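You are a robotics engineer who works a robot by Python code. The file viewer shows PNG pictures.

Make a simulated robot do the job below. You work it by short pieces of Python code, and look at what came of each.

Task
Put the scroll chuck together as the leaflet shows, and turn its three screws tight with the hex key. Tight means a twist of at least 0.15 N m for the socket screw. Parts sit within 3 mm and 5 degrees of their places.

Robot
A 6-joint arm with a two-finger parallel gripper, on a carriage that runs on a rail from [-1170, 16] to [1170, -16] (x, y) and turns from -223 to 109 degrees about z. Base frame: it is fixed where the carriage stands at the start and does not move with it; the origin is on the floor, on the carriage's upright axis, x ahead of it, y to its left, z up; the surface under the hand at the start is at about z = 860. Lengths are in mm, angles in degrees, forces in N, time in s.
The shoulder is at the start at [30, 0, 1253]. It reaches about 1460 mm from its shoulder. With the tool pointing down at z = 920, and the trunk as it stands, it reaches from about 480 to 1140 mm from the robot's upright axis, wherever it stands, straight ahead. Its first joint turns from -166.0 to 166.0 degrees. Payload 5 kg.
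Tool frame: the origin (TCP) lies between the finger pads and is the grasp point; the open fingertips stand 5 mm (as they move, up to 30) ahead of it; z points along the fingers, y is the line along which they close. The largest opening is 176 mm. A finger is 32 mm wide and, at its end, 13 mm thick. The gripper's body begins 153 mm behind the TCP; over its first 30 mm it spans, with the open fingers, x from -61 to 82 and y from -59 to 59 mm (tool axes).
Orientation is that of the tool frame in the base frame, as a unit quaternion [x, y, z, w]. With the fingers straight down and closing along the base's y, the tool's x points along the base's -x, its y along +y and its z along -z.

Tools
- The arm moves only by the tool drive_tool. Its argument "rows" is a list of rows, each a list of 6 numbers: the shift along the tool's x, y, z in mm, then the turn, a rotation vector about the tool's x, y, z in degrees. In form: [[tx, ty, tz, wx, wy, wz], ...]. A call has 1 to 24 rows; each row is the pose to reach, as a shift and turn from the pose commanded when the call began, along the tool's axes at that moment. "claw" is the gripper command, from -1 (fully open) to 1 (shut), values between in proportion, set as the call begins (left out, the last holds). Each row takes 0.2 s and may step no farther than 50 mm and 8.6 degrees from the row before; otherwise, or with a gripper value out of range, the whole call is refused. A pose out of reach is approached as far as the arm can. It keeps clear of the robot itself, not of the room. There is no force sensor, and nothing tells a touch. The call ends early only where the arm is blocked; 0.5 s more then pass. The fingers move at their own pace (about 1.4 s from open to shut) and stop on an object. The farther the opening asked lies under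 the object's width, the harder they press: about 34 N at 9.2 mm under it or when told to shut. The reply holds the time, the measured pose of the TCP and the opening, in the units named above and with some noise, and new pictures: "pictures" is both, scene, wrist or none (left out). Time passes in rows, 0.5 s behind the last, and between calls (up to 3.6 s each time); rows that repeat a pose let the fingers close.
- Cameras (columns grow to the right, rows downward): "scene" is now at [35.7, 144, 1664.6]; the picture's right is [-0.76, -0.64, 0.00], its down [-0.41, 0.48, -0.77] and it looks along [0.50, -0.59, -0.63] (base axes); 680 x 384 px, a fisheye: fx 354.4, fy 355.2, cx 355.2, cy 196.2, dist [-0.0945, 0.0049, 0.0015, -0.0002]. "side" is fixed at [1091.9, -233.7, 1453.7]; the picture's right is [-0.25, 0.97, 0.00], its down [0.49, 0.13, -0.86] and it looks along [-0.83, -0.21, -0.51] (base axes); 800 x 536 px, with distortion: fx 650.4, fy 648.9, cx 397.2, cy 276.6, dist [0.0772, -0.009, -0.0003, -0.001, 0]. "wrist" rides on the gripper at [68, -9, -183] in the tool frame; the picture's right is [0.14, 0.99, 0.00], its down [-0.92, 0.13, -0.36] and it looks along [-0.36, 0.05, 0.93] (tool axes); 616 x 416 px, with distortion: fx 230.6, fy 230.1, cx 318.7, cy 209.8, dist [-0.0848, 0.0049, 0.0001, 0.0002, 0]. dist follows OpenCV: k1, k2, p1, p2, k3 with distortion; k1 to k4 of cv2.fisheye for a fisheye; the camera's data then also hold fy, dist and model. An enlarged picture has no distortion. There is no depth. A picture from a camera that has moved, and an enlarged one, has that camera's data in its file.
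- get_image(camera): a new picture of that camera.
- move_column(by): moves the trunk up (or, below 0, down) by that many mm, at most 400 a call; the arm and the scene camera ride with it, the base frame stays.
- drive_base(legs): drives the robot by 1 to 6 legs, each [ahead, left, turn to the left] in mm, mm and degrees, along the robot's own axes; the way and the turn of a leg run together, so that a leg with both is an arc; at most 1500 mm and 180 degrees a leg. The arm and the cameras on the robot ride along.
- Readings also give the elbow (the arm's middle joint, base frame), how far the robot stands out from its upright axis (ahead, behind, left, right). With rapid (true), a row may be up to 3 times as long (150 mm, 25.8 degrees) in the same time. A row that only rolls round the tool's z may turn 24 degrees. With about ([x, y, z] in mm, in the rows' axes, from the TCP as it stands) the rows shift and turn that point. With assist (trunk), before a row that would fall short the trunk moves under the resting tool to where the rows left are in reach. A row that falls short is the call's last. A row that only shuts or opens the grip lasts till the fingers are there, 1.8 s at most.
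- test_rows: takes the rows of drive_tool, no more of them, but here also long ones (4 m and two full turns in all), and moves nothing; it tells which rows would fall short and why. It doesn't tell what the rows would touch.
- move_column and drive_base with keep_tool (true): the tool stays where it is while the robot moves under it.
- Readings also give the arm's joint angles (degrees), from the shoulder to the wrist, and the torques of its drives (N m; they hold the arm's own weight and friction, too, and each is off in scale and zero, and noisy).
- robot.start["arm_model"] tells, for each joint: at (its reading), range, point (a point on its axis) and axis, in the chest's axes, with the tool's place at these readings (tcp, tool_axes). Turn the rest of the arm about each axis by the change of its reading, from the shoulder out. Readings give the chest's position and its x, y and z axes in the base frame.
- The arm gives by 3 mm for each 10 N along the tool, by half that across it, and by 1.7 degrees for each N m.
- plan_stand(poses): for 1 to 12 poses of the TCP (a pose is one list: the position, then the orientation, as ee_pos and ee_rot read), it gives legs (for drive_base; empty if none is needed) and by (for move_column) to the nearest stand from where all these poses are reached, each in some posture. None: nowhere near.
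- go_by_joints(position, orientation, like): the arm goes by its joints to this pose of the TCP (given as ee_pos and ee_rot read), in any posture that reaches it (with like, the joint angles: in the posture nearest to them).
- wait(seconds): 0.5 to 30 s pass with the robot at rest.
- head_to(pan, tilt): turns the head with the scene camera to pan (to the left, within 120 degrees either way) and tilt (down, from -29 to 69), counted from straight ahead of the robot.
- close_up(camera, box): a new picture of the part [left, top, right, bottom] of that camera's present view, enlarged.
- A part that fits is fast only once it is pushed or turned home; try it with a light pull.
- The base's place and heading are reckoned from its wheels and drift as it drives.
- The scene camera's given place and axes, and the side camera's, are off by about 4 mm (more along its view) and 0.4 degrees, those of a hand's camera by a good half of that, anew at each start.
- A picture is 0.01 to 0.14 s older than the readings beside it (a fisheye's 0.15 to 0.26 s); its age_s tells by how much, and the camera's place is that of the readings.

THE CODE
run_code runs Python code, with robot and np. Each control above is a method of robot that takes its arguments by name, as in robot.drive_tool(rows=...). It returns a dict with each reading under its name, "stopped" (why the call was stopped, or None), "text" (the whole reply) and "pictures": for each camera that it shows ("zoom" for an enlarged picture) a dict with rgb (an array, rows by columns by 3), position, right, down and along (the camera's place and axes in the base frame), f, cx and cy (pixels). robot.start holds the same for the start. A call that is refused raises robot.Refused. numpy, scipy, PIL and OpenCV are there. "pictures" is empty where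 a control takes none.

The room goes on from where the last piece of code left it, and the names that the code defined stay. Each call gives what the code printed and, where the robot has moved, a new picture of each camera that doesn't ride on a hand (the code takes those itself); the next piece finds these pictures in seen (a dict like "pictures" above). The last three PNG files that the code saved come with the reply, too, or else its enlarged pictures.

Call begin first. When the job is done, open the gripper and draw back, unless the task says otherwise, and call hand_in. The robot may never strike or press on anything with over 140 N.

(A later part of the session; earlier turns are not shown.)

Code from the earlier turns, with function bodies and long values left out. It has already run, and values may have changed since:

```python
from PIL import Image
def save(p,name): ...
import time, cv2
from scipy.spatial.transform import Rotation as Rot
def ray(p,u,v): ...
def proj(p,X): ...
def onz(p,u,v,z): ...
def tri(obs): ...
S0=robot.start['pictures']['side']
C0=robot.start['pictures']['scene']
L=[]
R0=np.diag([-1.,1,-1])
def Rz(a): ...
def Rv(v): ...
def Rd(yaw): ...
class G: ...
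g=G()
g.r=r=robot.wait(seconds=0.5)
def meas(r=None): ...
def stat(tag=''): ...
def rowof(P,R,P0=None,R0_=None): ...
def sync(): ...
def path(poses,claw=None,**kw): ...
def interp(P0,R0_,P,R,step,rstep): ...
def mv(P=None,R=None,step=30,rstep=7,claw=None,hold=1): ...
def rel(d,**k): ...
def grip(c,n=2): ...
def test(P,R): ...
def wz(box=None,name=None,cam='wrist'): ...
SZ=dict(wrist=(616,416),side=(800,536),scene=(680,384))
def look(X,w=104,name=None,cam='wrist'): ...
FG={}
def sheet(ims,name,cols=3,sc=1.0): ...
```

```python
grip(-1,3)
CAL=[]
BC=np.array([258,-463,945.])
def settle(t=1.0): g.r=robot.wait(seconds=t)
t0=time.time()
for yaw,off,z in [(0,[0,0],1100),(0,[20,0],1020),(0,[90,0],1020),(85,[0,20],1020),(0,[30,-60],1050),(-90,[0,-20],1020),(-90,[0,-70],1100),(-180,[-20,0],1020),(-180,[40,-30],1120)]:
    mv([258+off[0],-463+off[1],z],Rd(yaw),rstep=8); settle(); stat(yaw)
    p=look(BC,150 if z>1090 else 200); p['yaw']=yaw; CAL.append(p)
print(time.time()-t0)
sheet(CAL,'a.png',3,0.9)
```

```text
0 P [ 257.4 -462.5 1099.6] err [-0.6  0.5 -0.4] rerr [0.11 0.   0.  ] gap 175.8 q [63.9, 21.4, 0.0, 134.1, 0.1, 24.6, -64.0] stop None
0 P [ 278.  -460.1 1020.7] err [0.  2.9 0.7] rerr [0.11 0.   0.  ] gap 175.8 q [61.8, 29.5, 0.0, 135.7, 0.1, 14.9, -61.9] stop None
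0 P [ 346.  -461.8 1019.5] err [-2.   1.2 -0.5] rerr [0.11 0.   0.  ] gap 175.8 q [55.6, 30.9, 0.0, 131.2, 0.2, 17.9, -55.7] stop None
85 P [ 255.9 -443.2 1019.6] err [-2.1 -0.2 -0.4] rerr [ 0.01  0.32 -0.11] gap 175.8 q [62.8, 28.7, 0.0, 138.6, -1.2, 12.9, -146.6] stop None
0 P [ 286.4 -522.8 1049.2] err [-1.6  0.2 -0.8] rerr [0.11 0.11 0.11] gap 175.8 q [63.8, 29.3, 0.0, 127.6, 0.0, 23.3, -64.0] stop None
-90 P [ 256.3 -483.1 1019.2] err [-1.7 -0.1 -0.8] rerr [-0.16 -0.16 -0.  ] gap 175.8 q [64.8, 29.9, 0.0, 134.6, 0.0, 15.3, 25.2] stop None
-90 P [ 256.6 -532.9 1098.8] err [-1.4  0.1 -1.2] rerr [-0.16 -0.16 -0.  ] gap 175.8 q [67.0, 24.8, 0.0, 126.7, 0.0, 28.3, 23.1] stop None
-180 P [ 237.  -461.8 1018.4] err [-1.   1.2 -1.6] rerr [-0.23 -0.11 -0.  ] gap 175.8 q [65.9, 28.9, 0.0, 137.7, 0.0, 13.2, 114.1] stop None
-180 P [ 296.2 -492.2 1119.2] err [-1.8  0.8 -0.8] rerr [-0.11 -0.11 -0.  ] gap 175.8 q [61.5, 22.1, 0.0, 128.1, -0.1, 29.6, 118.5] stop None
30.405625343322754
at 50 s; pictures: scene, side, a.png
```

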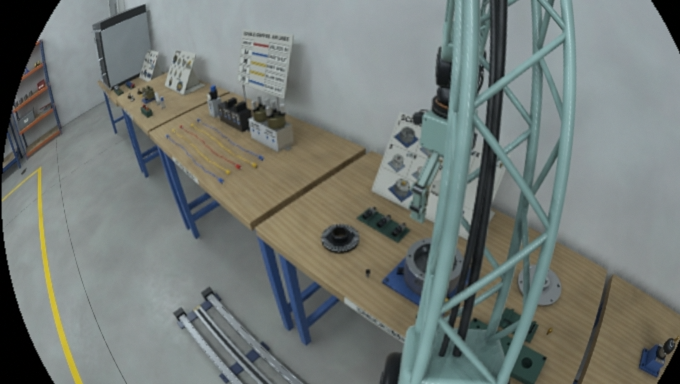

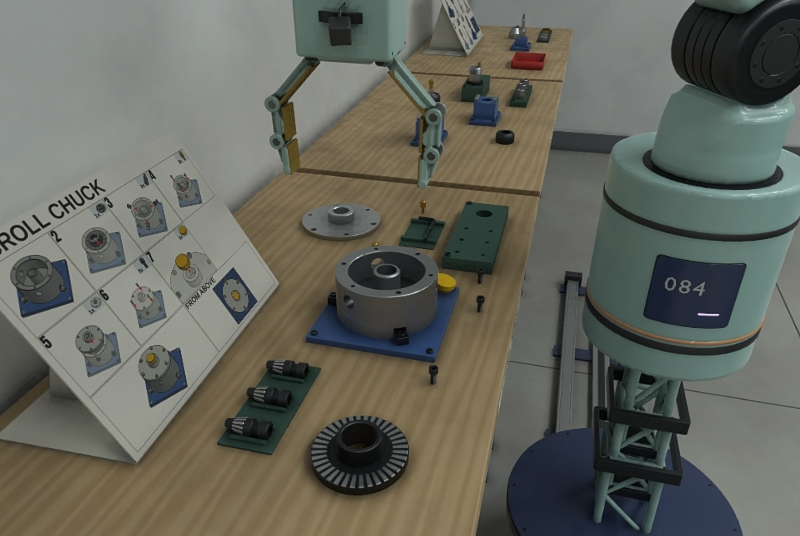

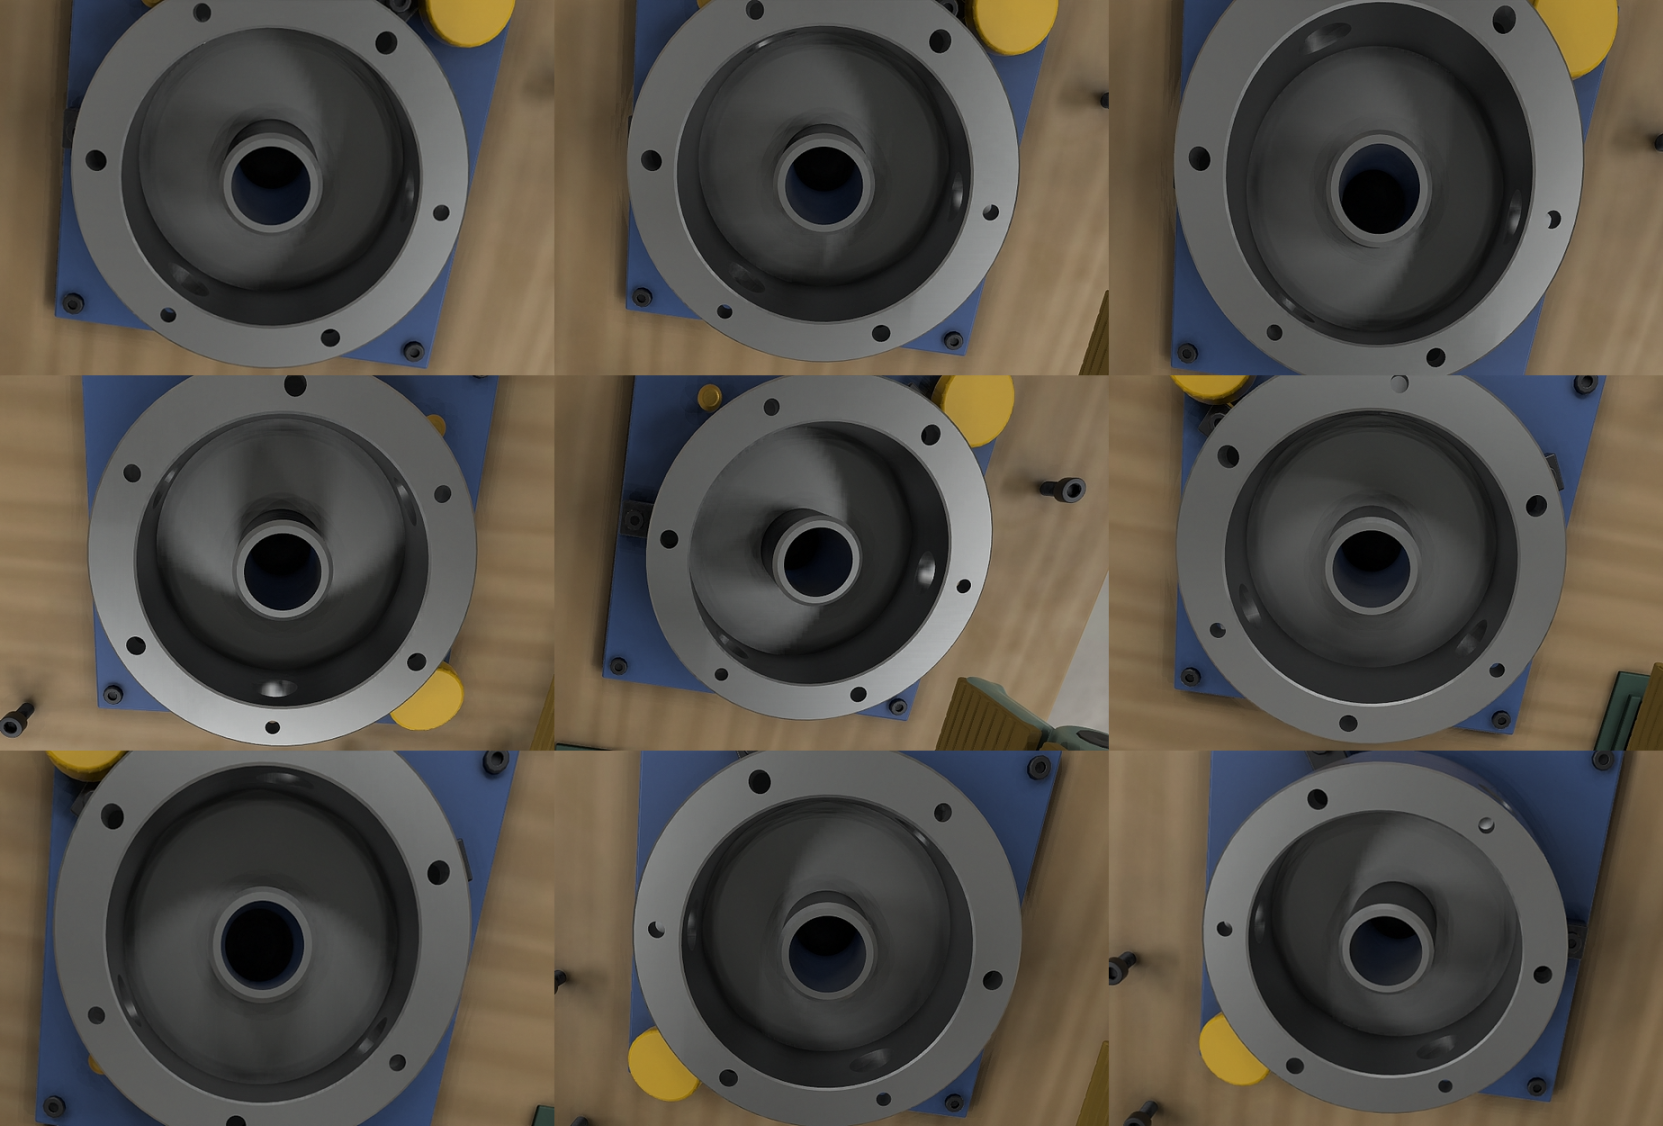

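```python
from scipy.ndimage import map_coordinates, gaussian_filter, gaussian_filter1d
from scipy.optimize import least_squares
def basis(n):
    n=np.array(n,float);n/=np.linalg.norm(n)
    a=np.array([1.,0,0]) if abs(n[2])>0.7 else np.cross([0,0,1.],n)
    a=a-n*(a@n);a/=np.linalg.norm(a);return a,np.cross(n,a),n
def gray(p,ch=None):
    im=p['rgb'].astype(float)
    return im.mean(2) if ch is None else im@np.array(ch,float)
def circ(p,C,r,win=1.5,pol=1,n=(0,0,1),arc=None,ch=None,fixr=False,it=3,N=72,minc=0.25):
    "pol=1: brighter outside. returns centre, radius, rms, inliers"
    a,b,n=basis(n);C=np.array(C,float);im=gaussian_filter(gray(p,ch),0.7);H,W=im.shape
    th=np.radians(np.linspace(0,360,N,endpoint=False) if arc is None else np.concatenate([np.linspace(s,e,max(4,int(N*(e-s)/360))) for s,e in arc]))
    for k in range(it):
        rr=np.linspace(r-win,r+win,61)
        D=np.cos(th)[:,None]*a+np.sin(th)[:,None]*b
        uv=proj(p,(C+D[:,None,:]*rr[None,:,None]).reshape(-1,3)).reshape(len(th),-1,2)
        ok=((uv[...,0]>1)&(uv[...,0]<W-2)&(uv[...,1]>1)&(uv[...,1]<H-2)).all(1)
        I=map_coordinates(im,[uv[...,1],uv[...,0]],order=3,mode='nearest')
        d=gaussian_filter1d(I,1.5,axis=1,order=1,mode='nearest');d=d*pol if pol else abs(d)
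        j=d[:,2:-2].argmax(1)+2;m=d[np.arange(len(th)),j]
        if ok.sum()<5: return C,r,9,0
        ok&=m>minc*np.percentile(m[ok],80)
        if ok.sum()<5: return C,r,9,0
        e=rr[j];xy=np.c_[e*np.cos(th),e*np.sin(th)][ok]
        f=lambda x:np.hypot(xy[:,0]-x[0],xy[:,1]-x[1])-(r if fixr else x[2])
        s=least_squares(f,[0,0,r],loss='cauchy',f_scale=0.12)
        C=C+s.x[0]*a+s.x[1]*b; r=r if fixr else s.x[2]; res=s.fun; win=max(win*0.6,0.6)
    return C,r,float(np.median(abs(res))),float((abs(res)<0.25).sum()/len(th))
def tp(k,u,v,sc=0.9,cols=3,W=616,H=416): return ((u+.5)/sc-.5-(k%cols)*W,(v+.5)/sc-.5-(k//cols)*H)
obs={'A':[(0,95,160),(2,1199,158),(7,992,980),(3,295,384)],'B':[(0,202,12),(4,771,407),(7,883,1099),(3,442,494)],'C':[(0,386,42),(2,1503,19),(7,728,1078),(3,416,662)],'D':[(0,441,212),(4,963,586),(7,656,929),(3,272,727)],'E':[(0,330,337),(2,1435,357),(7,759,781),(3,135,645)],'F':[(0,168,315),(2,1274,332),(7,942,812),(3,131,473)]}
HO={}
for k,o in obs.items():
    X,e=tri([(CAL[i],*tp(i,u,v)) for i,u,v in o]);HO[k]=X;print(k,X,e)
OB=[]
for i,p in enumerate(CAL):
    for k,X in HO.items():
        best=None
        for dx in (-2,0,2):
            for dy in (-2,0,2):
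                c=circ(p,X+[dx,dy,0],4.2 if k in 'ACE' else 3.4,2.0,it=3,N=36)
                if 2.8<c[1]<5 and (best is None or c[3]>best[3]): best=c
        if best and best[3]>0.7: OB.append((i,k,proj(p,best[0])[0],best[1]))
print(len(OB)); print({k:np.mean([o[3] for o in OB if o[1]==k]).round(2) for k in HO})
def corr(p,x):
    q=dict(p);M=np.stack([p['right'],p['down'],p['along']],1)
    U,_,Vt=np.linalg.svd(M);M=U@Vt
    q['position']=np.array(p['position'])+M@x[:3];M=M@Rv(x[3:6])
    q['right'],q['down'],q['along']=M.T;return q
keys=list(HO)
def f(x):
    cs=[corr(p,x[:6]) for p in CAL];out=[]
    for i,k,uv,_ in OB:
        X=x[6+3*keys.index(k):][:3];c=cs[i]
        out+=list((proj(c,X)[0]-uv)*((X-c['position'])@c['along'])/c['f'])
    return np.r_[out,x[:3]*0.05,x[3:6]*0.3]
s=least_squares(f,np.r_[np.zeros(6),np.concatenate([HO[k] for k in keys])],loss='soft_l1',f_scale=0.3)
print(s.x[:6]);print(s.x[6:].reshape(-1,3));res=s.fun[:-6].reshape(-1,2);print('rms',res.std())
for i in range(len(CAL)): 
    m=np.array([o[0]==i for o in OB]);print(i,m.sum(),res[m].mean(0),res[m].std(0))
```

```text
A [ 253.982 -532.77   955.909] [2.481 1.326 2.763 1.552]
B [ 193.758 -497.878  952.029] [2.086 2.128 2.724 2.179]
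C [ 195.952 -428.924  956.486] [2.005 1.997 2.739 1.668]
D [ 255.647 -394.55   953.361] [1.771 2.375 2.695 2.014]
E [ 314.62  -430.787  957.72 ] [1.877 1.87  2.796 1.481]
F [ 313.817 -498.926  957.632] [2.104 1.516 2.801 1.514]
49
{'A': np.float64(4.05), 'B': np.float64(3.32), 'C': np.float64(4.04), 'D': np.float64(3.29), 'E': np.float64(4.01), 'F': np.float64(3.25)}
[  2.767   3.611 -11.598  -0.151  -0.136  -0.051]
[[ 253.352 -533.954  962.288]
 [ 193.215 -497.958  963.119]
 [ 194.321 -427.976  963.367]
 [ 255.079 -393.688  962.538]
 [ 315.427 -429.589  962.461]
 [ 314.519 -499.622  962.319]]
rms 0.5369031373280273
0 6 [ 0.393 -1.068] [0.075 0.174]
1 6 [0.938 0.194] [0.085 0.155]
2 5 [-0.305 -0.001] [0.14  0.165]
3 5 [-0.254 -1.362] [0.112 0.214]
4 6 [-0.105  0.6  ] [0.077 0.144]
5 5 [-0.13   0.105] [0.081 0.111]
6 4 [-0.074 -0.112] [0.056 0.094]
7 6 [ 0.232 -0.113] [0.138 0.131]
8 6 [-0.169  0.294] [0.072 0.06 ]
at 50 s; pictures: none, as the robot has not moved
```

```python
def f(x):
    cs=[corr(p,x[:6]) for p in CAL];out=[];T=x[24:].reshape(-1,3)
    for i,k,uv,_ in OB:
        X=x[6+3*keys.index(k):][:3]+T[i];c=cs[i]
        out+=list((proj(c,X)[0]-uv)*((X-c['position'])@c['along'])/c['f']/0.07)
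    return np.r_[out,x[:3]/2.5,x[3:6]/0.25,(T/[0.6,0.6,0.4]).ravel()]
s=least_squares(f,np.r_[np.zeros(6),np.concatenate([HO[k] for k in keys]),np.zeros(27)],loss='soft_l1',f_scale=2)
print(s.x[:6]);HX=s.x[6:24].reshape(-1,3);print(HX,HX.mean(0));print(s.x[24:].reshape(-1,3),s.fun[:98].std()*0.07)
HE=s.x[:6].copy(); BC=HX.mean(0); print(np.linalg.norm((HX-BC)[:,:2],axis=1),np.degrees(np.arctan2(HX[:,1]-BC[1],HX[:,0]-BC[0])))
def bodyfit(p,C=None):
    C=BC if C is None else C
    c=circ(p,C,58,4,pol=1,N=120,it=4); return c
mv([258,-463,1030],Rd(0),rstep=8)
for d in ([20,0,0],[-20,0,0],[0,20,0],[0,-20,0],[0,0,20],[0,0,-20],[20,0,0],[0,0,20]):
    rel(d); rel(-np.array(d)); settle()
    p=corr(look(BC,200),HE); c=bodyfit(p); print(d,(meas()[0]-g.P).round(1),(c[0]-BC).round(2),round(c[1],2),c[2:],g.r['joint angles'])
```

```text
[ 0.85  -0.768 -0.421 -0.159  0.201  0.147]
[[ 253.362 -533.696  951.384]
 [ 193.331 -497.836  951.364]
 [ 194.352 -427.908  951.222]
 [ 255.387 -393.813  951.155]
 [ 315.444 -429.729  951.304]
 [ 314.41  -499.634  951.339]] [ 254.381 -463.769  951.295]
[[ 0.751  0.036  0.49 ]
 [-0.221 -1.15  -0.375]
 [-0.129  0.234 -0.566]
 [-0.29   1.135  0.737]
 [-0.728 -0.137  0.366]
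 [-0.182  0.082 -0.447]
 [ 0.393 -0.098 -0.421]
 [-0.073  0.447  0.544]
 [ 0.54  -0.587 -0.183]] 0.050144662400336444
[69.934 69.911 69.925 69.964 69.91  69.927] [ -90.835 -150.838  149.146   89.176   29.138  -30.857]
[20, 0, 0] [-0.1 -0.2  0.1] [-1.07  0.31  0.  ] 59.5 (0.028731485869077034, 1.0) [63.8, 28.1, 0.0, 136.4, 0.2, 15.4, -64.1]
[-20, 0, 0] [-1.1 -0.1  0.3] [-1.11  0.36  0.  ] 59.51 (0.025915785112019307, 1.0) [63.9, 28.1, 0.0, 136.4, 0.2, 15.4, -64.1]
[0, 20, 0] [-0.2  0.   0.5] [-0.22 -0.18  0.  ] 59.58 (0.02672912532392857, 0.9916666666666667) [63.8, 28.1, 0.0, 136.4, 0.2, 15.4, -64.0]
[0, -20, 0] [-2.9  0.7  1.2] [-0.51 -0.39  0.  ] 59.75 (0.02695396480833878, 1.0) [64.0, 28.1, 0.0, 136.5, 0.2, 15.4, -64.2]
[0, 0, 20] [0.2 2.2 0. ] [-2.01  0.98  0.  ] 59.34 (0.02595470925290755, 1.0) [63.8, 28.1, 0.0, 136.4, 0.2, 15.4, -64.0]
[0, 0, -20] [-1.2  1.9  0.4] [-0.66  0.07  0.  ] 59.62 (0.026507401904343197, 1.0) [63.9, 28.1, 0.0, 136.5, 0.2, 15.3, -64.1]
[20, 0, 0] [-2.   1.4  0.7] [ 0.38 -0.41  0.  ] 59.45 (0.026483908572206616, 1.0) [63.9, 28.0, 0.0, 136.5, 0.2, 15.4, -64.1]
[0, 0, 20] [-0.3 -0.4 -0.3] [-0.96 -0.1   0.  ] 59.68 (0.027687871577999346, 1.0) [63.9, 28.2, 0.0, 136.3, 0.2, 15.4, -64.1]
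at 75 s; pictures: scene, side, 149_zoom.png, 154_zoom.png, 159_zoom.png
```

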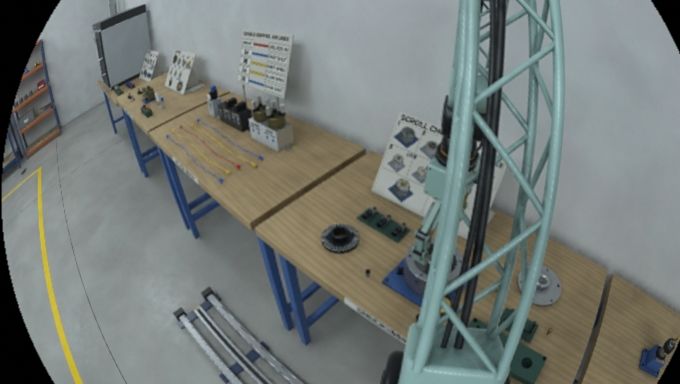

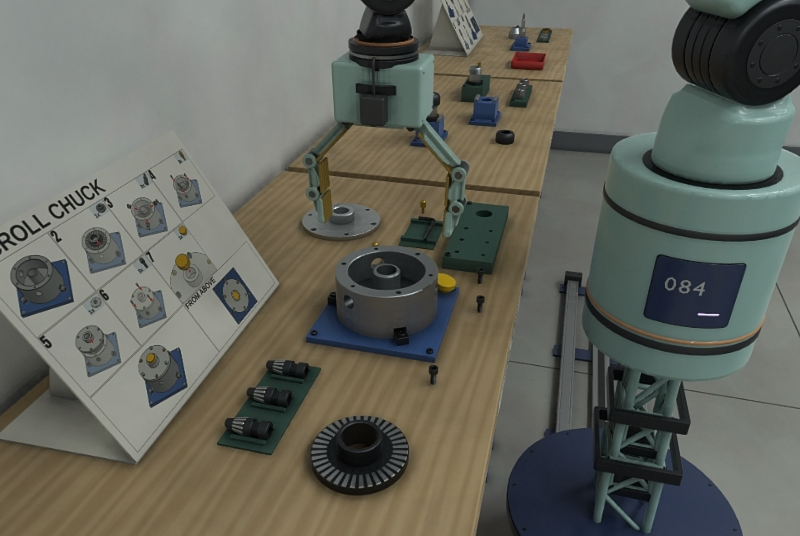

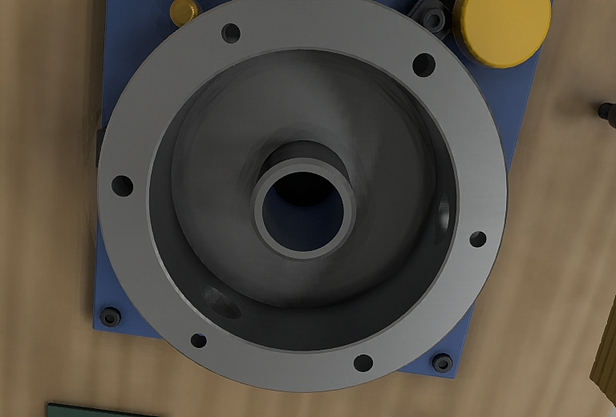

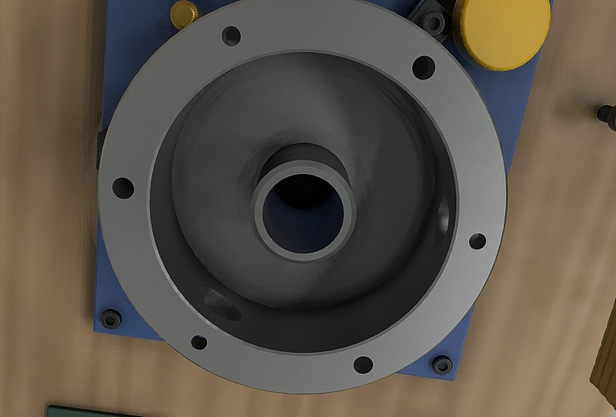

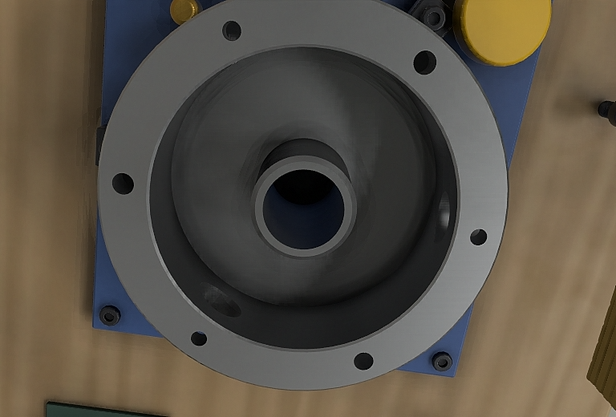

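```python
_wz=wz
def wz(box=None,name=None,cam='wrist'):
    p=_wz(box,name,cam)
    if cam=='wrist':
        raw={k:p[k] for k in ('position','right','down','along')}; p=corr(p,HE); p['raw']=raw
    return p
def tru():
    p=look(BC,200); c=bodyfit(p); return meas()[0]-(c[0]-BC),p
def show(tag):
    T,p=tru(); print(tag,'cmd',(g.P-[258,-463,1030]).round(2),'read',(meas()[0]-[258,-463,1030]).round(2),'true',(T-[258,-463,1030])[:2].round(2),g.r['robot x, y, heading'],g.r['chest position'],g.r['joint angles'])
    return p
show('now'); settle(2); show('wait'); mv(hold=3); show('hold')
for d in [[.5,0,0]]*4+[[-.5,0,0]]*4+[[0,.5,0]]*3+[[0,-.5,0]]*3:
    rel(d,hold=2); p=show(d)
save(p,'a.png')
```

```text
now cmd [0. 0. 0.] read [-0.3 -0.4 -0.3] true [ 0.66 -0.3 ] [-1.8, 1.9, 0.2] [0.7, 0.1, 1253.1] [63.9, 28.2, 0.0, 136.3, 0.2, 15.4, -64.1]
wait cmd [0. 0. 0.] read [-0.3 -0.4 -0.3] true [ 0.66 -0.27] [-1.8, 1.9, 0.2] [0.7, 0.1, 1253.1] [63.9, 28.2, 0.0, 136.3, 0.2, 15.4, -64.1]
hold cmd [0. 0. 0.] read [-0.3 -0.4 -0.3] true [ 0.66 -0.26] [-1.8, 1.9, 0.2] [0.7, 0.1, 1253.1] [63.9, 28.2, 0.0, 136.3, 0.2, 15.4, -64.1]
[0.5, 0, 0] cmd [0.5 0.  0. ] read [0.2 1.6 1. ] true [0.34 1.77] [-1.8, 1.9, 0.2] [0.7, 0.1, 1253.1] [63.7, 28.2, 0.0, 136.4, 0.1, 15.4, -63.9]
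[0.5, 0, 0] cmd [1. 0. 0.] read [0.1 1.6 1. ] true [0.2 1.7] [-1.8, 1.9, 0.2] [0.7, 0.1, 1253.1] [63.8, 28.2, 0.0, 136.4, 0.2, 15.4, -64.0]
[0.5, 0, 0] cmd [1.5 0.  0. ] read [0.1 1.6 1. ] true [0.2  1.71] [-1.8, 1.9, 0.2] [0.7, 0.1, 1253.1] [63.8, 28.2, 0.0, 136.4, 0.2, 15.4, -64.0]
[0.5, 0, 0] cmd [2. 0. 0.] read [0.1 1.6 1. ] true [0.2 1.7] [-1.8, 1.9, 0.2] [0.7, 0.1, 1253.1] [63.8, 28.2, 0.0, 136.4, 0.2, 15.4, -64.0]
[-0.5, 0, 0] cmd [1.5 0.  0. ] read [0.1 1.6 1. ] true [0.19 1.69] [-1.8, 1.9, 0.2] [0.7, 0.1, 1253.1] [63.8, 28.2, 0.0, 136.4, 0.2, 15.4, -64.0]
[-0.5, 0, 0] cmd [1. 0. 0.] read [0.1 1.6 1. ] true [0.2  1.71] [-1.8, 1.9, 0.2] [0.7, 0.1, 1253.1] [63.8, 28.2, 0.0, 136.4, 0.2, 15.4, -64.0]
[-0.5, 0, 0] cmd [0.5 0.  0. ] read [0.2 1.6 1. ] true [0.31 1.71] [-1.8, 1.9, 0.2] [0.7, 0.1, 1253.1] [63.8, 28.2, 0.0, 136.4, 0.2, 15.4, -64.0]
[-0.5, 0, 0] cmd [0. 0. 0.] read [-0.4  0.8 -1.3] true [-0.6   1.62] [-1.8, 1.9, 0.2] [0.8, 0.0, 1253.1] [63.9, 28.2, 0.0, 136.4, 0.2, 15.3, -64.1]
[0, 0.5, 0] cmd [0.  0.5 0. ] read [-0.4  0.9 -1.3] true [-0.57  1.74] [-1.8, 1.9, 0.2] [0.7, 0.1, 1253.1] [63.9, 28.2, 0.0, 136.4, 0.2, 15.4, -64.1]
[0, 0.5, 0] cmd [0. 1. 0.] read [-1.5  2.1 -0.1] true [0.21 3.17] [-1.8, 1.9, 0.2] [0.8, 0.2, 1253.1] [63.8, 28.1, 0.0, 136.5, 0.2, 15.2, -64.0]
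[0, 0.5, 0] cmd [0.  1.5 0. ] read [-1.5  2.  -0.2] true [0.27 3.1 ] [-1.8, 1.9, 0.2] [0.7, 0.1, 1253.1] [63.8, 28.1, 0.0, 136.5, 0.2, 15.3, -64.0]
[0, -0.5, 0] cmd [0. 1. 0.] read [-1.5  2.1 -0.2] true [0.26 3.22] [-1.8, 1.9, 0.2] [0.7, 0.1, 1253.1] [63.8, 28.1, 0.0, 136.5, 0.2, 15.3, -64.0]
[0, -0.5, 0] cmd [0.  0.5 0. ] read [-1.5  2.1 -0.2] true [0.27 3.23] [-1.8, 1.9, 0.2] [0.7, 0.1, 1253.1] [63.8, 28.1, 0.0, 136.5, 0.2, 15.3, -64.0]
[0, -0.5, 0] cmd [0. 0. 0.] read [-1.   1.8 -0.3] true [-1.04  1.73] [-1.8, 1.9, 0.2] [0.7, 0.2, 1253.1] [63.8, 28.1, 0.0, 136.5, 0.2, 15.3, -64.1]
at 88 s; pictures: scene, side, a.png
```

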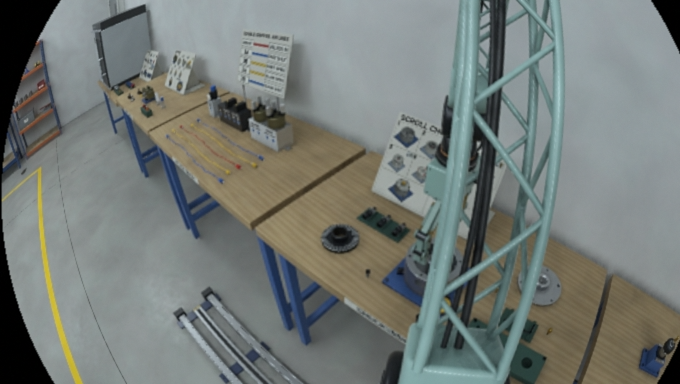

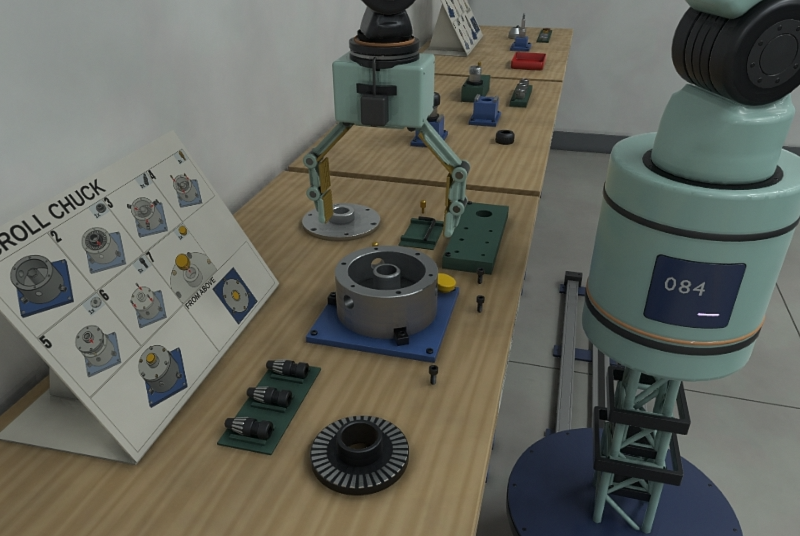

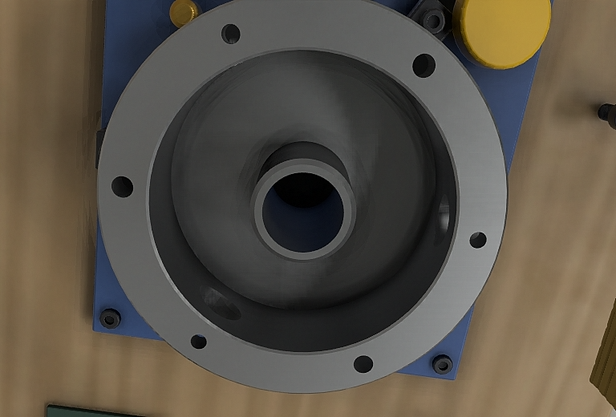

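```python
LOG=[]
def rec():
    T,p=tru(); o=np.array([258,-463,1030]); LOG.append(np.r_[g.P-o,meas()[0]-o,(T-o)[:2],bodyfit(p)[1],g.r['joint angles']]); return p
for d in [[.4,0,0]]*14+[[-.4,0,0]]*14+[[0,-.4,0]]*12:
    rel(d,hold=1); p=rec()
np.set_printoptions(precision=2)
print(np.array(LOG)); save(p,'a.png')
```

```text
[[  0.4    0.     0.     0.3    1.2   -0.1    1.12   0.4   59.36  63.8   28.2    0.   136.4    0.2   15.4  -64.  ]
 [  0.8    0.     0.     0.3    1.2   -0.1    1.09   0.34  59.37  63.8   28.2    0.   136.4    0.2   15.4  -64.  ]
 [  1.2    0.     0.     0.3    1.2   -0.1    1.17   0.35  59.37  63.8   28.2    0.   136.4    0.2   15.4  -64.  ]
 [  1.6    0.     0.     0.3    1.2   -0.1    1.08   0.34  59.37  63.8   28.2    0.   136.4    0.2   15.4  -64.  ]
 [  2.     0.     0.     0.5    0.9   -0.3    1.1    0.51  59.63  63.7   28.2    0.   136.4    0.2   15.4  -63.9 ]
 [  2.4    0.     0.     0.4    0.8   -0.3    1.08   0.31  59.63  63.7   28.2    0.   136.4    0.2   15.4  -63.9 ]
 [  2.8    0.     0.     1.4   -0.3   -0.4    1.48  -1.27  59.63  63.7   28.2    0.   136.3    0.2   15.5  -63.9 ]
 [  3.2    0.     0.     2.6    1.8   -0.5    2.8    1.57  59.77  63.5   28.2    0.   136.3    0.1   15.4  -63.7 ]
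 [  3.6    0.     0.     2.6    1.8   -0.4    2.78   1.53  59.77  63.5   28.2    0.   136.3    0.2   15.4  -63.8 ]
 [  4.     0.     0.     3.3    0.    -1.     4.28  -1.51  59.84  63.4   28.2    0.   136.2    0.1   15.5  -63.5 ]
 [  4.4    0.     0.     3.3    0.    -1.     4.18  -1.47  59.84  63.4   28.2    0.   136.2    0.2   15.5  -63.6 ]
 [  4.8    0.     0.     3.3    0.    -1.     4.15  -1.47  59.84  63.4   28.2    0.   136.2    0.2   15.5  -63.6 ]
 [  5.2    0.     0.     4.1   -0.4   -0.5    5.18  -0.56  59.77  63.4   28.3    0.   136.1    0.2   15.6  -63.6 ]
 [  5.6    0.     0.     4.1   -0.3   -0.5    5.21  -0.42  59.76  63.4   28.2    0.   136.1    0.2   15.6  -63.6 ]
 [  5.2    0.     0.     4.1   -0.3   -0.5    5.18  -0.41  59.76  63.4   28.2    0.   136.1    0.2   15.6  -63.6 ]
 [  4.8    0.     0.     4.1   -0.3   -0.4    5.19  -0.41  59.76  63.4   28.2    0.   136.1    0.2   15.6  -63.6 ]
 [  4.4    0.     0.     3.1    1.    -0.3    4.53   1.82  59.43  63.4   28.2    0.   136.2    0.2   15.5  -63.7 ]
 [  4.     0.     0.     3.1    1.    -0.3    4.5    1.79  59.44  63.4   28.2    0.   136.2    0.2   15.5  -63.7 ]
 [  3.6    0.     0.     1.9   -0.3   -0.6    3.03  -0.71  59.54  63.5   28.2    0.   136.2    0.2   15.5  -63.8 ]
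 [  3.2    0.     0.     2.    -0.2   -0.6    3.07  -0.71  59.54  63.5   28.2    0.   136.2    0.2   15.5  -63.8 ]
 [  2.8    0.     0.     1.7    0.    -1.6    2.43   0.    59.66  63.6   28.3    0.   136.3    0.2   15.3  -63.8 ]
 [  2.4    0.     0.     2.2    1.9   -1.4    2.96   1.95  59.6   63.6   28.2    0.   136.3    0.2   15.4  -63.9 ]
 [  2.     0.     0.     2.1    2.    -1.3    1.78   2.41  59.7   63.6   28.2    0.   136.3    0.2   15.4  -63.8 ]
 [  1.6    0.     0.    -0.3   -0.4   -0.8   -0.1    0.15  59.59  63.8   28.2    0.   136.4    0.3   15.3  -64.1 ]
 [  1.2    0.     0.    -0.2   -0.4   -0.9    0.03   0.12  59.6   63.7   28.2    0.   136.4    0.2   15.3  -64.  ]
 [  0.8    0.     0.    -0.4   -0.8   -0.6   -0.2   -0.2   59.57  63.8   28.2    0.   136.4    0.2   15.4  -64.1 ]
 [  0.4    0.     0.    -0.8   -0.1   -0.4   -0.58   0.03  59.91  63.9   28.2    0.   136.3    0.2   15.4  -64.2 ]
 [  0.     0.     0.    -2.9    0.     0.1   -2.35  -1.13  59.66  63.9   28.1    0.   136.5    0.2   15.3  -64.2 ]
 [  0.    -0.4    0.    -0.6   -1.     0.7    0.66  -0.81  59.68  63.9   28.2    0.   136.3    0.2   15.4  -64.1 ]
 [  0.    -0.8    0.    -0.9    0.3   -0.2   -0.77   0.69  59.9   63.9   28.3    0.   136.4    0.2   15.3  -64.1 ]
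 [  0.    -1.2    0.    -0.9    0.4    0.1   -0.74   0.85  59.9   63.9   28.3    0.   136.4    0.2   15.3  -64.1 ]
 [  0.    -1.6    0.    -0.9   -0.2    0.1   -0.86   0.13  59.91  63.9   28.3    0.   136.3    0.2   15.3  -64.2 ]
 [  0.    -2.     0.    -1.2   -0.2   -1.4   -0.4   -0.43  59.68  63.9   28.3    0.   136.3    0.2   15.3  -64.2 ]
 [  0.    -2.4    0.    -1.2   -1.9    0.7    0.09  -1.76  59.61  64.1   28.2    0.   136.3    0.3   15.5  -64.4 ]
 [  0.    -2.8    0.    -0.4   -2.3    0.2    0.12  -2.08  59.53  64.    28.3    0.   136.1    0.2   15.6  -64.2 ]
 [  0.    -3.2    0.    -1.    -2.9   -1.    -0.15  -2.59  59.5   64.1   28.3    0.   136.     0.3   15.6  -64.4 ]
 [  0.    -3.6    0.    -0.9   -3.    -1.1    0.15  -2.66  59.46  64.    28.3    0.   136.     0.2   15.6  -64.2 ]
 [  0.    -4.     0.    -0.9   -2.9   -1.     0.1   -2.64  59.45  64.    28.3    0.   136.     0.2   15.6  -64.3 ]
 [  0.    -4.4    0.    -0.9   -2.9   -1.     0.12  -2.63  59.44  64.    28.3    0.   136.     0.2   15.6  -64.3 ]
 [  0.    -4.8    0.    -0.7   -4.8   -0.1   -1.05  -4.41  59.64  64.1   28.3    0.   135.9    0.2   15.6  -64.3 ]]
at 109 s; pictures: scene, side, a.png
```

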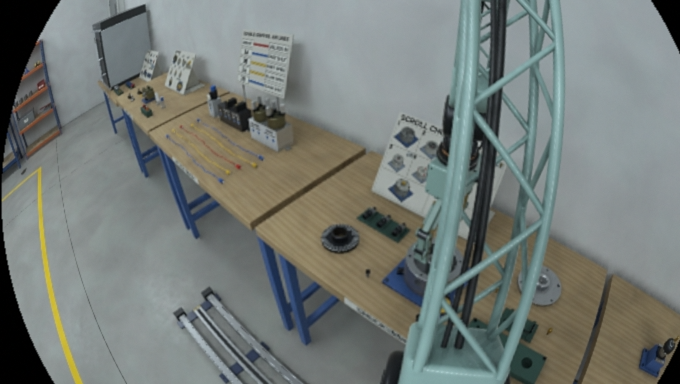

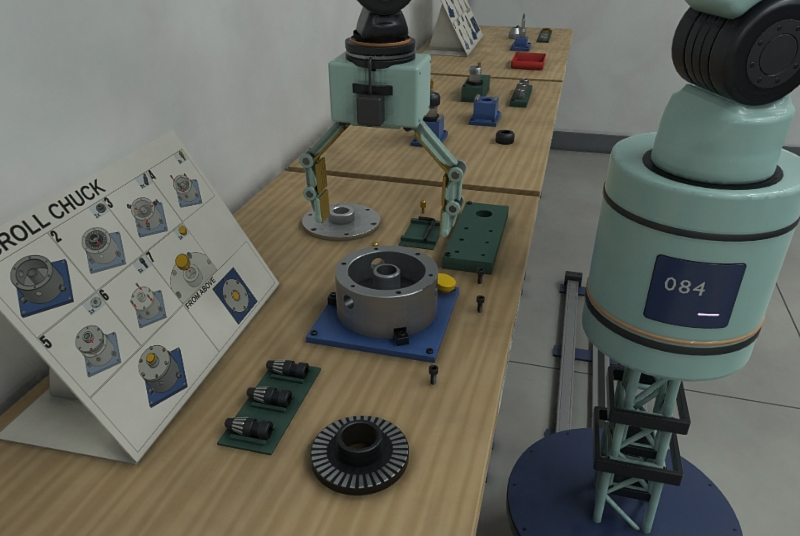

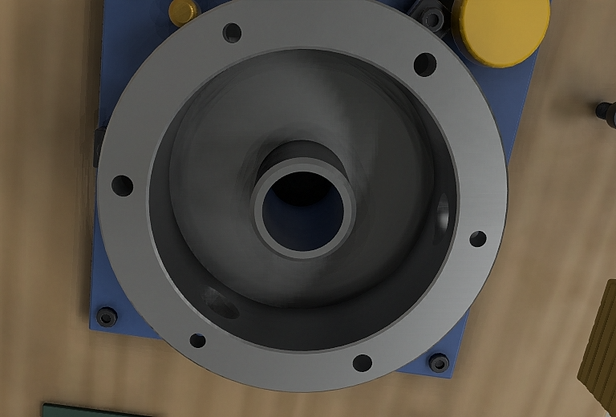

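```python
LOG=[]
def col(d):
    g.r=robot.move_column(by=float(d)); g.P=g.P+[0,0,d]
    if g.r['stopped']: print('COL STOPPED',g.r['text'])
rec()
for d in (-2,-2,-5,-10,-1,-0.5,0.5,20):
    t=g.r['clock'];col(d); p=rec(); print(d,g.r['clock']-t,g.r['chest position'],g.r['trunk travel left (down, up)'])
mv(hold=1);rec()
for d in [[0,0,-.5]]*6+[[0,0,3]]:
    rel(d,hold=1); p=rec()
print(np.array(LOG)); save(p,'a.png')
```

```text
-2 0.6000000000000085 [0.8, 0.0, 1253.1] [-218.0, 132.0]
-2 0.5999999999999943 [0.7, -0.4, 1249.5] [-216.0, 134.0]
-5 0.5 [1.2, 0.1, 1244.4] [-211.0, 139.0]
-10 0.7999999999999972 [-0.2, -0.1, 1236.9] [-201.0, 149.0]
-1 0.7000000000000028 [0.3, 0.3, 1233.6] [-200.0, 150.0]
-0.5 0.6000000000000085 [0.5, -0.0, 1233.7] [-199.0, 151.0]
0.5 0.5999999999999943 [0.3, 0.3, 1233.7] [-200.0, 150.0]
20 0.9000000000000057 [0.6, 0.6, 1250.6] [-220.0, 130.0]
[[  0.    -4.8    0.    -0.7   -4.8   -0.1   -1.05  -4.41  59.64  64.1   28.3    0.   135.9    0.2   15.6  -64.3 ]
 [  0.    -4.8   -2.     0.4   -5.2   -3.1    2.02  -5.4   59.58  64.1   28.6    0.   136.     0.2   15.4  -64.3 ]
 [  0.    -4.8   -4.    -0.7   -3.9   -4.9   -0.47  -3.93  59.68  64.1   28.4    0.   136.     0.2   15.5  -64.3 ]
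 [  0.    -4.8   -9.    -0.1   -3.5   -9.1    0.64  -3.06  59.51  64.1   28.4    0.   136.     0.2   15.5  -64.3 ]
 [  0.    -4.8  -19.    -0.9   -3.9  -19.2   -1.18  -4.54  59.56  64.1   28.6    0.   136.     0.2   15.4  -64.3 ]
 [  0.    -4.8  -20.    -0.5   -3.2  -19.7    0.62  -3.17  59.45  64.    28.3    0.   135.9    0.1   15.6  -64.2 ]
 [  0.    -4.8  -20.5   -0.8   -4.1  -19.9    0.46  -4.57  59.6   64.1   28.5    0.   136.     0.2   15.5  -64.3 ]
 [  0.    -4.8  -20.    -1.    -4.5  -19.9    0.18  -3.2   59.42  64.1   28.3    0.   135.9    0.2   15.6  -64.3 ]
 [  0.    -4.8    0.     0.1   -4.4   -0.3    1.7   -3.68  59.61  64.1   28.1    0.   135.9    0.2   15.9  -64.3 ]
 [  0.    -4.8    0.     0.1   -4.5    0.     1.73  -3.83  59.59  64.1   28.1    0.   135.8    0.2   16.   -64.3 ]
 [  0.    -4.8   -0.5   -0.6   -4.1   -0.8    1.13  -5.1   59.52  64.1   28.2    0.   135.8    0.2   15.9  -64.3 ]
 [  0.    -4.8   -1.    -0.5   -4.2   -0.7    1.18  -5.13  59.5   64.1   28.2    0.   135.9    0.2   15.9  -64.3 ]
 [  0.    -4.8   -1.5   -0.4   -3.5   -2.5    1.44  -3.65  59.65  64.1   28.3    0.   136.     0.2   15.6  -64.3 ]
 [  0.    -4.8   -2.    -0.4   -3.5   -2.3    1.43  -3.67  59.66  64.1   28.3    0.   136.     0.2   15.7  -64.3 ]
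 [  0.    -4.8   -2.5   -1.4   -2.7   -2.6   -0.59  -2.33  59.64  64.1   28.4    0.   136.     0.2   15.6  -64.3 ]
 [  0.    -4.8   -3.    -1.6   -2.9   -3.8   -1.6   -2.55  59.68  64.2   28.5    0.   136.     0.3   15.4  -64.5 ]
 [  0.    -4.8    0.    -0.5   -3.8   -1.4   -0.28  -3.96  59.61  64.    28.1    0.   135.9    0.1   15.8  -64.2 ]]
at 119 s; pictures: scene, side, a.png
```

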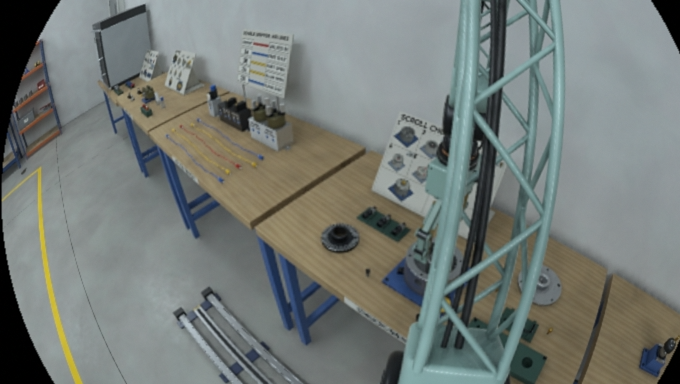

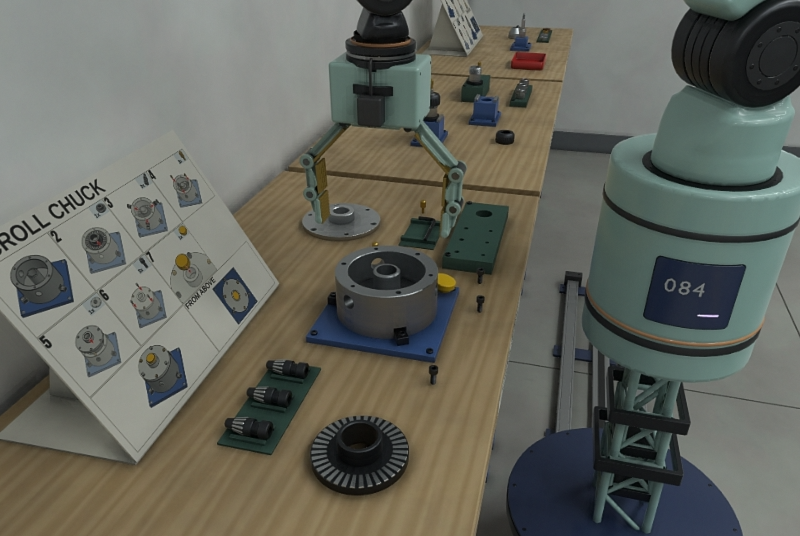

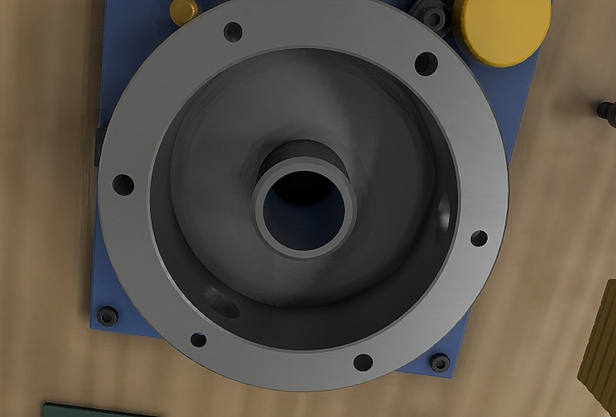

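```python
BOX=[216,130,416,265]
ref=wz(BOX); c0=bodyfit(ref); Pref=g.P.copy()
LOG=[]
def rec():
    p=wz(BOX); q=dict(ref); q['rgb']=p['rgb']; c=bodyfit(q)
    LOG.append(np.r_[g.P-Pref,meas()[0]-ref['ee'][0],p['position']-ref['position'],-(c[0]-c0[0])[:2],c[1],(p['along']-ref['along'])[:2]*1000]); return p
for d in [[.4,0,0]]*8+[[-.4,0,0]]*8+[[0,-.4,0]]*6+[[0,.4,0]]*6:
    rel(d,hold=1); p=rec()
print(np.array(LOG)); save(p,'a.png')
```

```text
[[ 0.4   0.    0.   -0.1   0.1  -0.5  -0.1  -0.1  -0.4  -0.26  0.07 59.73  0.07  0.96]
 [ 0.8   0.    0.   -0.1   0.   -0.5  -0.1  -0.1  -0.5  -0.31  0.07 59.74  0.07  1.01]
 [ 1.2   0.    0.   -0.1   0.   -0.5  -0.1  -0.1  -0.5  -0.3   0.06 59.74  0.07  1.01]
 [ 1.6   0.    0.    2.4   0.2   0.6   0.7  -0.8  -0.3   1.22 -0.1  59.74  1.16  1.73]
 [ 2.    0.    0.    2.2   0.2   0.7   0.4  -0.8  -0.4   1.11 -0.05 59.73  1.68  1.66]
 [ 2.4   0.    0.    2.2   0.2   0.7   0.4  -0.7  -0.4   1.11 -0.04 59.73  1.78  1.67]
 [ 2.8   0.    0.    1.7  -1.5  -0.3   2.4  -1.1  -0.4   2.59 -0.23 59.74  1.66  3.71]
 [ 3.2   0.    0.    1.7  -1.4  -0.3   2.3  -1.   -0.5   2.53 -0.16 59.74  2.21  3.54]
 [ 2.8   0.    0.    1.6  -1.4  -0.3   2.3  -1.   -0.5   2.52 -0.15 59.74  2.25  3.6 ]
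 [ 2.4   0.    0.    1.6  -1.4  -0.3   2.3  -1.   -0.4   2.52 -0.16 59.74  2.26  3.62]
 [ 2.    0.    0.    1.5  -1.2   0.    2.1  -0.8  -0.2   2.38  0.04 59.68  2.12  3.93]
 [ 1.6   0.    0.    1.6  -0.9   2.5   2.   -0.3  -0.2   1.97  0.05 59.58  0.25  2.8 ]
 [ 1.2   0.    0.   -0.2  -0.4   0.5   0.9  -0.7   1.1   0.4   0.3  59.5   1.77  3.27]
 [ 0.8   0.    0.    0.   -0.4   0.4   1.2  -0.8   1.1   0.49  0.27 59.51  1.17  3.35]
 [ 0.4   0.    0.   -0.4  -0.5   0.1   0.8  -0.8   0.8   0.05  0.11 59.6   1.22  3.28]
 [ 0.    0.    0.   -1.7  -1.1   1.1  -2.2  -1.7  -0.1  -0.77 -0.65 59.63  1.03  1.09]
 [ 0.   -0.4   0.   -1.7  -1.1   1.1  -2.   -1.6  -0.   -0.77 -0.64 59.64  0.86  0.88]
 [ 0.   -0.8   0.   -0.3  -0.9   3.4  -1.6  -1.5   2.   -0.48 -0.49 59.35  1.19  2.32]
 [ 0.   -1.2   0.   -0.2  -1.1   3.1  -1.5  -1.7   1.8  -0.51 -0.57 59.4   1.02  2.67]
 [ 0.   -1.6   0.   -2.   -1.4   1.2  -1.2  -3.3   1.5  -0.65 -2.01 59.4   1.5   2.42]
 [ 0.   -2.    0.   -1.4  -2.    0.5  -1.1  -1.7  -0.9  -0.9  -2.06 59.67 -0.54  3.06]
 [ 0.   -2.4   0.   -1.4  -2.1   0.6  -1.1  -1.7  -0.8  -0.86 -2.03 59.62 -0.36  2.62]
 [ 0.   -2.    0.   -1.4  -2.    0.7  -1.1  -1.6  -0.8  -0.87 -1.98 59.62 -0.36  2.67]
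 [ 0.   -1.6   0.   -1.4  -2.    0.7  -1.1  -1.6  -0.8  -0.86 -1.99 59.62 -0.36  2.67]
 [ 0.   -1.2   0.   -1.4  -2.    0.7  -1.1  -1.6  -0.8  -0.87 -1.98 59.62 -0.36  2.72]
 [ 0.   -0.8   0.    0.7  -1.6   1.2   0.2  -1.    1.6  -0.03 -1.31 59.62 -0.62  3.71]
 [ 0.   -0.4   0.    0.3  -0.8   0.7  -2.4  -1.8   0.2  -0.76 -0.49 59.61  1.51  1.71]
 [ 0.    0.    0.    0.4  -0.9   0.7  -2.3  -1.9   0.2  -0.74 -0.57 59.62  1.34  2.04]]
at 133 s; pictures: scene, side, a.png
```

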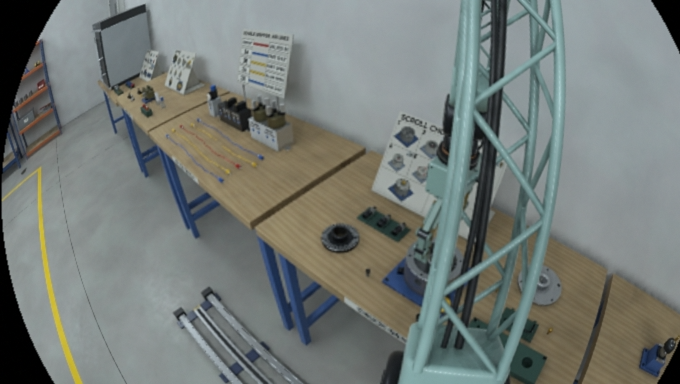

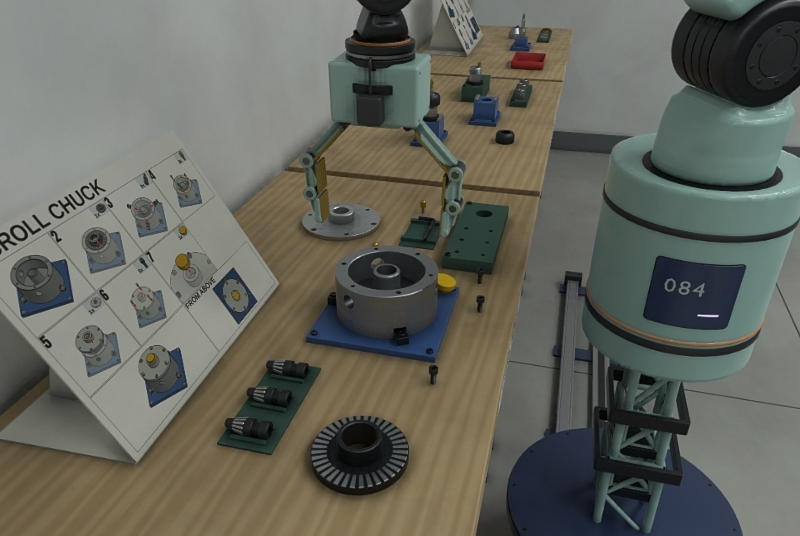

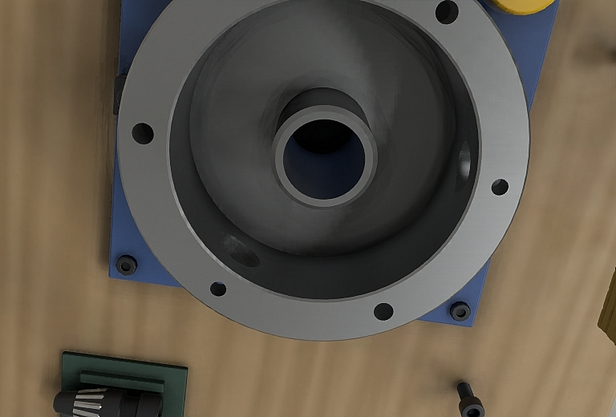

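```python
LOG=[]
for d in ([0,0],[.5,0],[1,0],[0,.5],[0,1],[-.5,-.5],[0,0]):
    T=Pref+[d[0],d[1],0]
    path([(T+[3,3,4],g.R)]*2+[(T,g.R)]*2); settle(0.5); p=rec()
for d in ([0,0],[.5,0],[1,0],[0,.5],[0,1],[-.5,-.5],[0,0]):
    T=Pref+[d[0],d[1],0]
    path([(T+[0,0,6],g.R)]*2+[(T,g.R)]*2); settle(0.5); p=rec()
L=np.array(LOG);print(np.c_[L[:,:2],L[:,9:11]-L[:,:2],L[:,11]]); print(L[:,3:6].mean(0)+ref['ee'][0]-L[:,:3].mean(0)-Pref)
save(p,'a.png')
```

```text
[[ 0.    0.   -0.66 -0.74 59.81]
 [ 0.5   0.   -0.09  0.02 59.73]
 [ 1.    0.   -0.63  0.34 59.68]
 [ 0.    0.5  -0.42  0.14 59.84]
 [ 0.    1.   -0.7   0.52 59.86]
 [-0.5  -0.5  -0.58  0.19 59.68]
 [ 0.    0.   -0.92  0.36 59.61]
 [ 0.    0.   -0.9   0.66 59.56]
 [ 0.5   0.   -0.74 -0.03 59.51]
 [ 1.    0.   -1.4   0.08 59.46]
 [ 0.    0.5  -0.25  0.26 59.62]
 [ 0.    1.   -0.02 -0.46 59.51]
 [-0.5  -0.5  -0.14 -0.57 59.43]
 [ 0.    0.   -0.96 -0.77 59.53]]
[-0.6   0.71 -0.41]
at 156 s; pictures: scene, side, a.png
```

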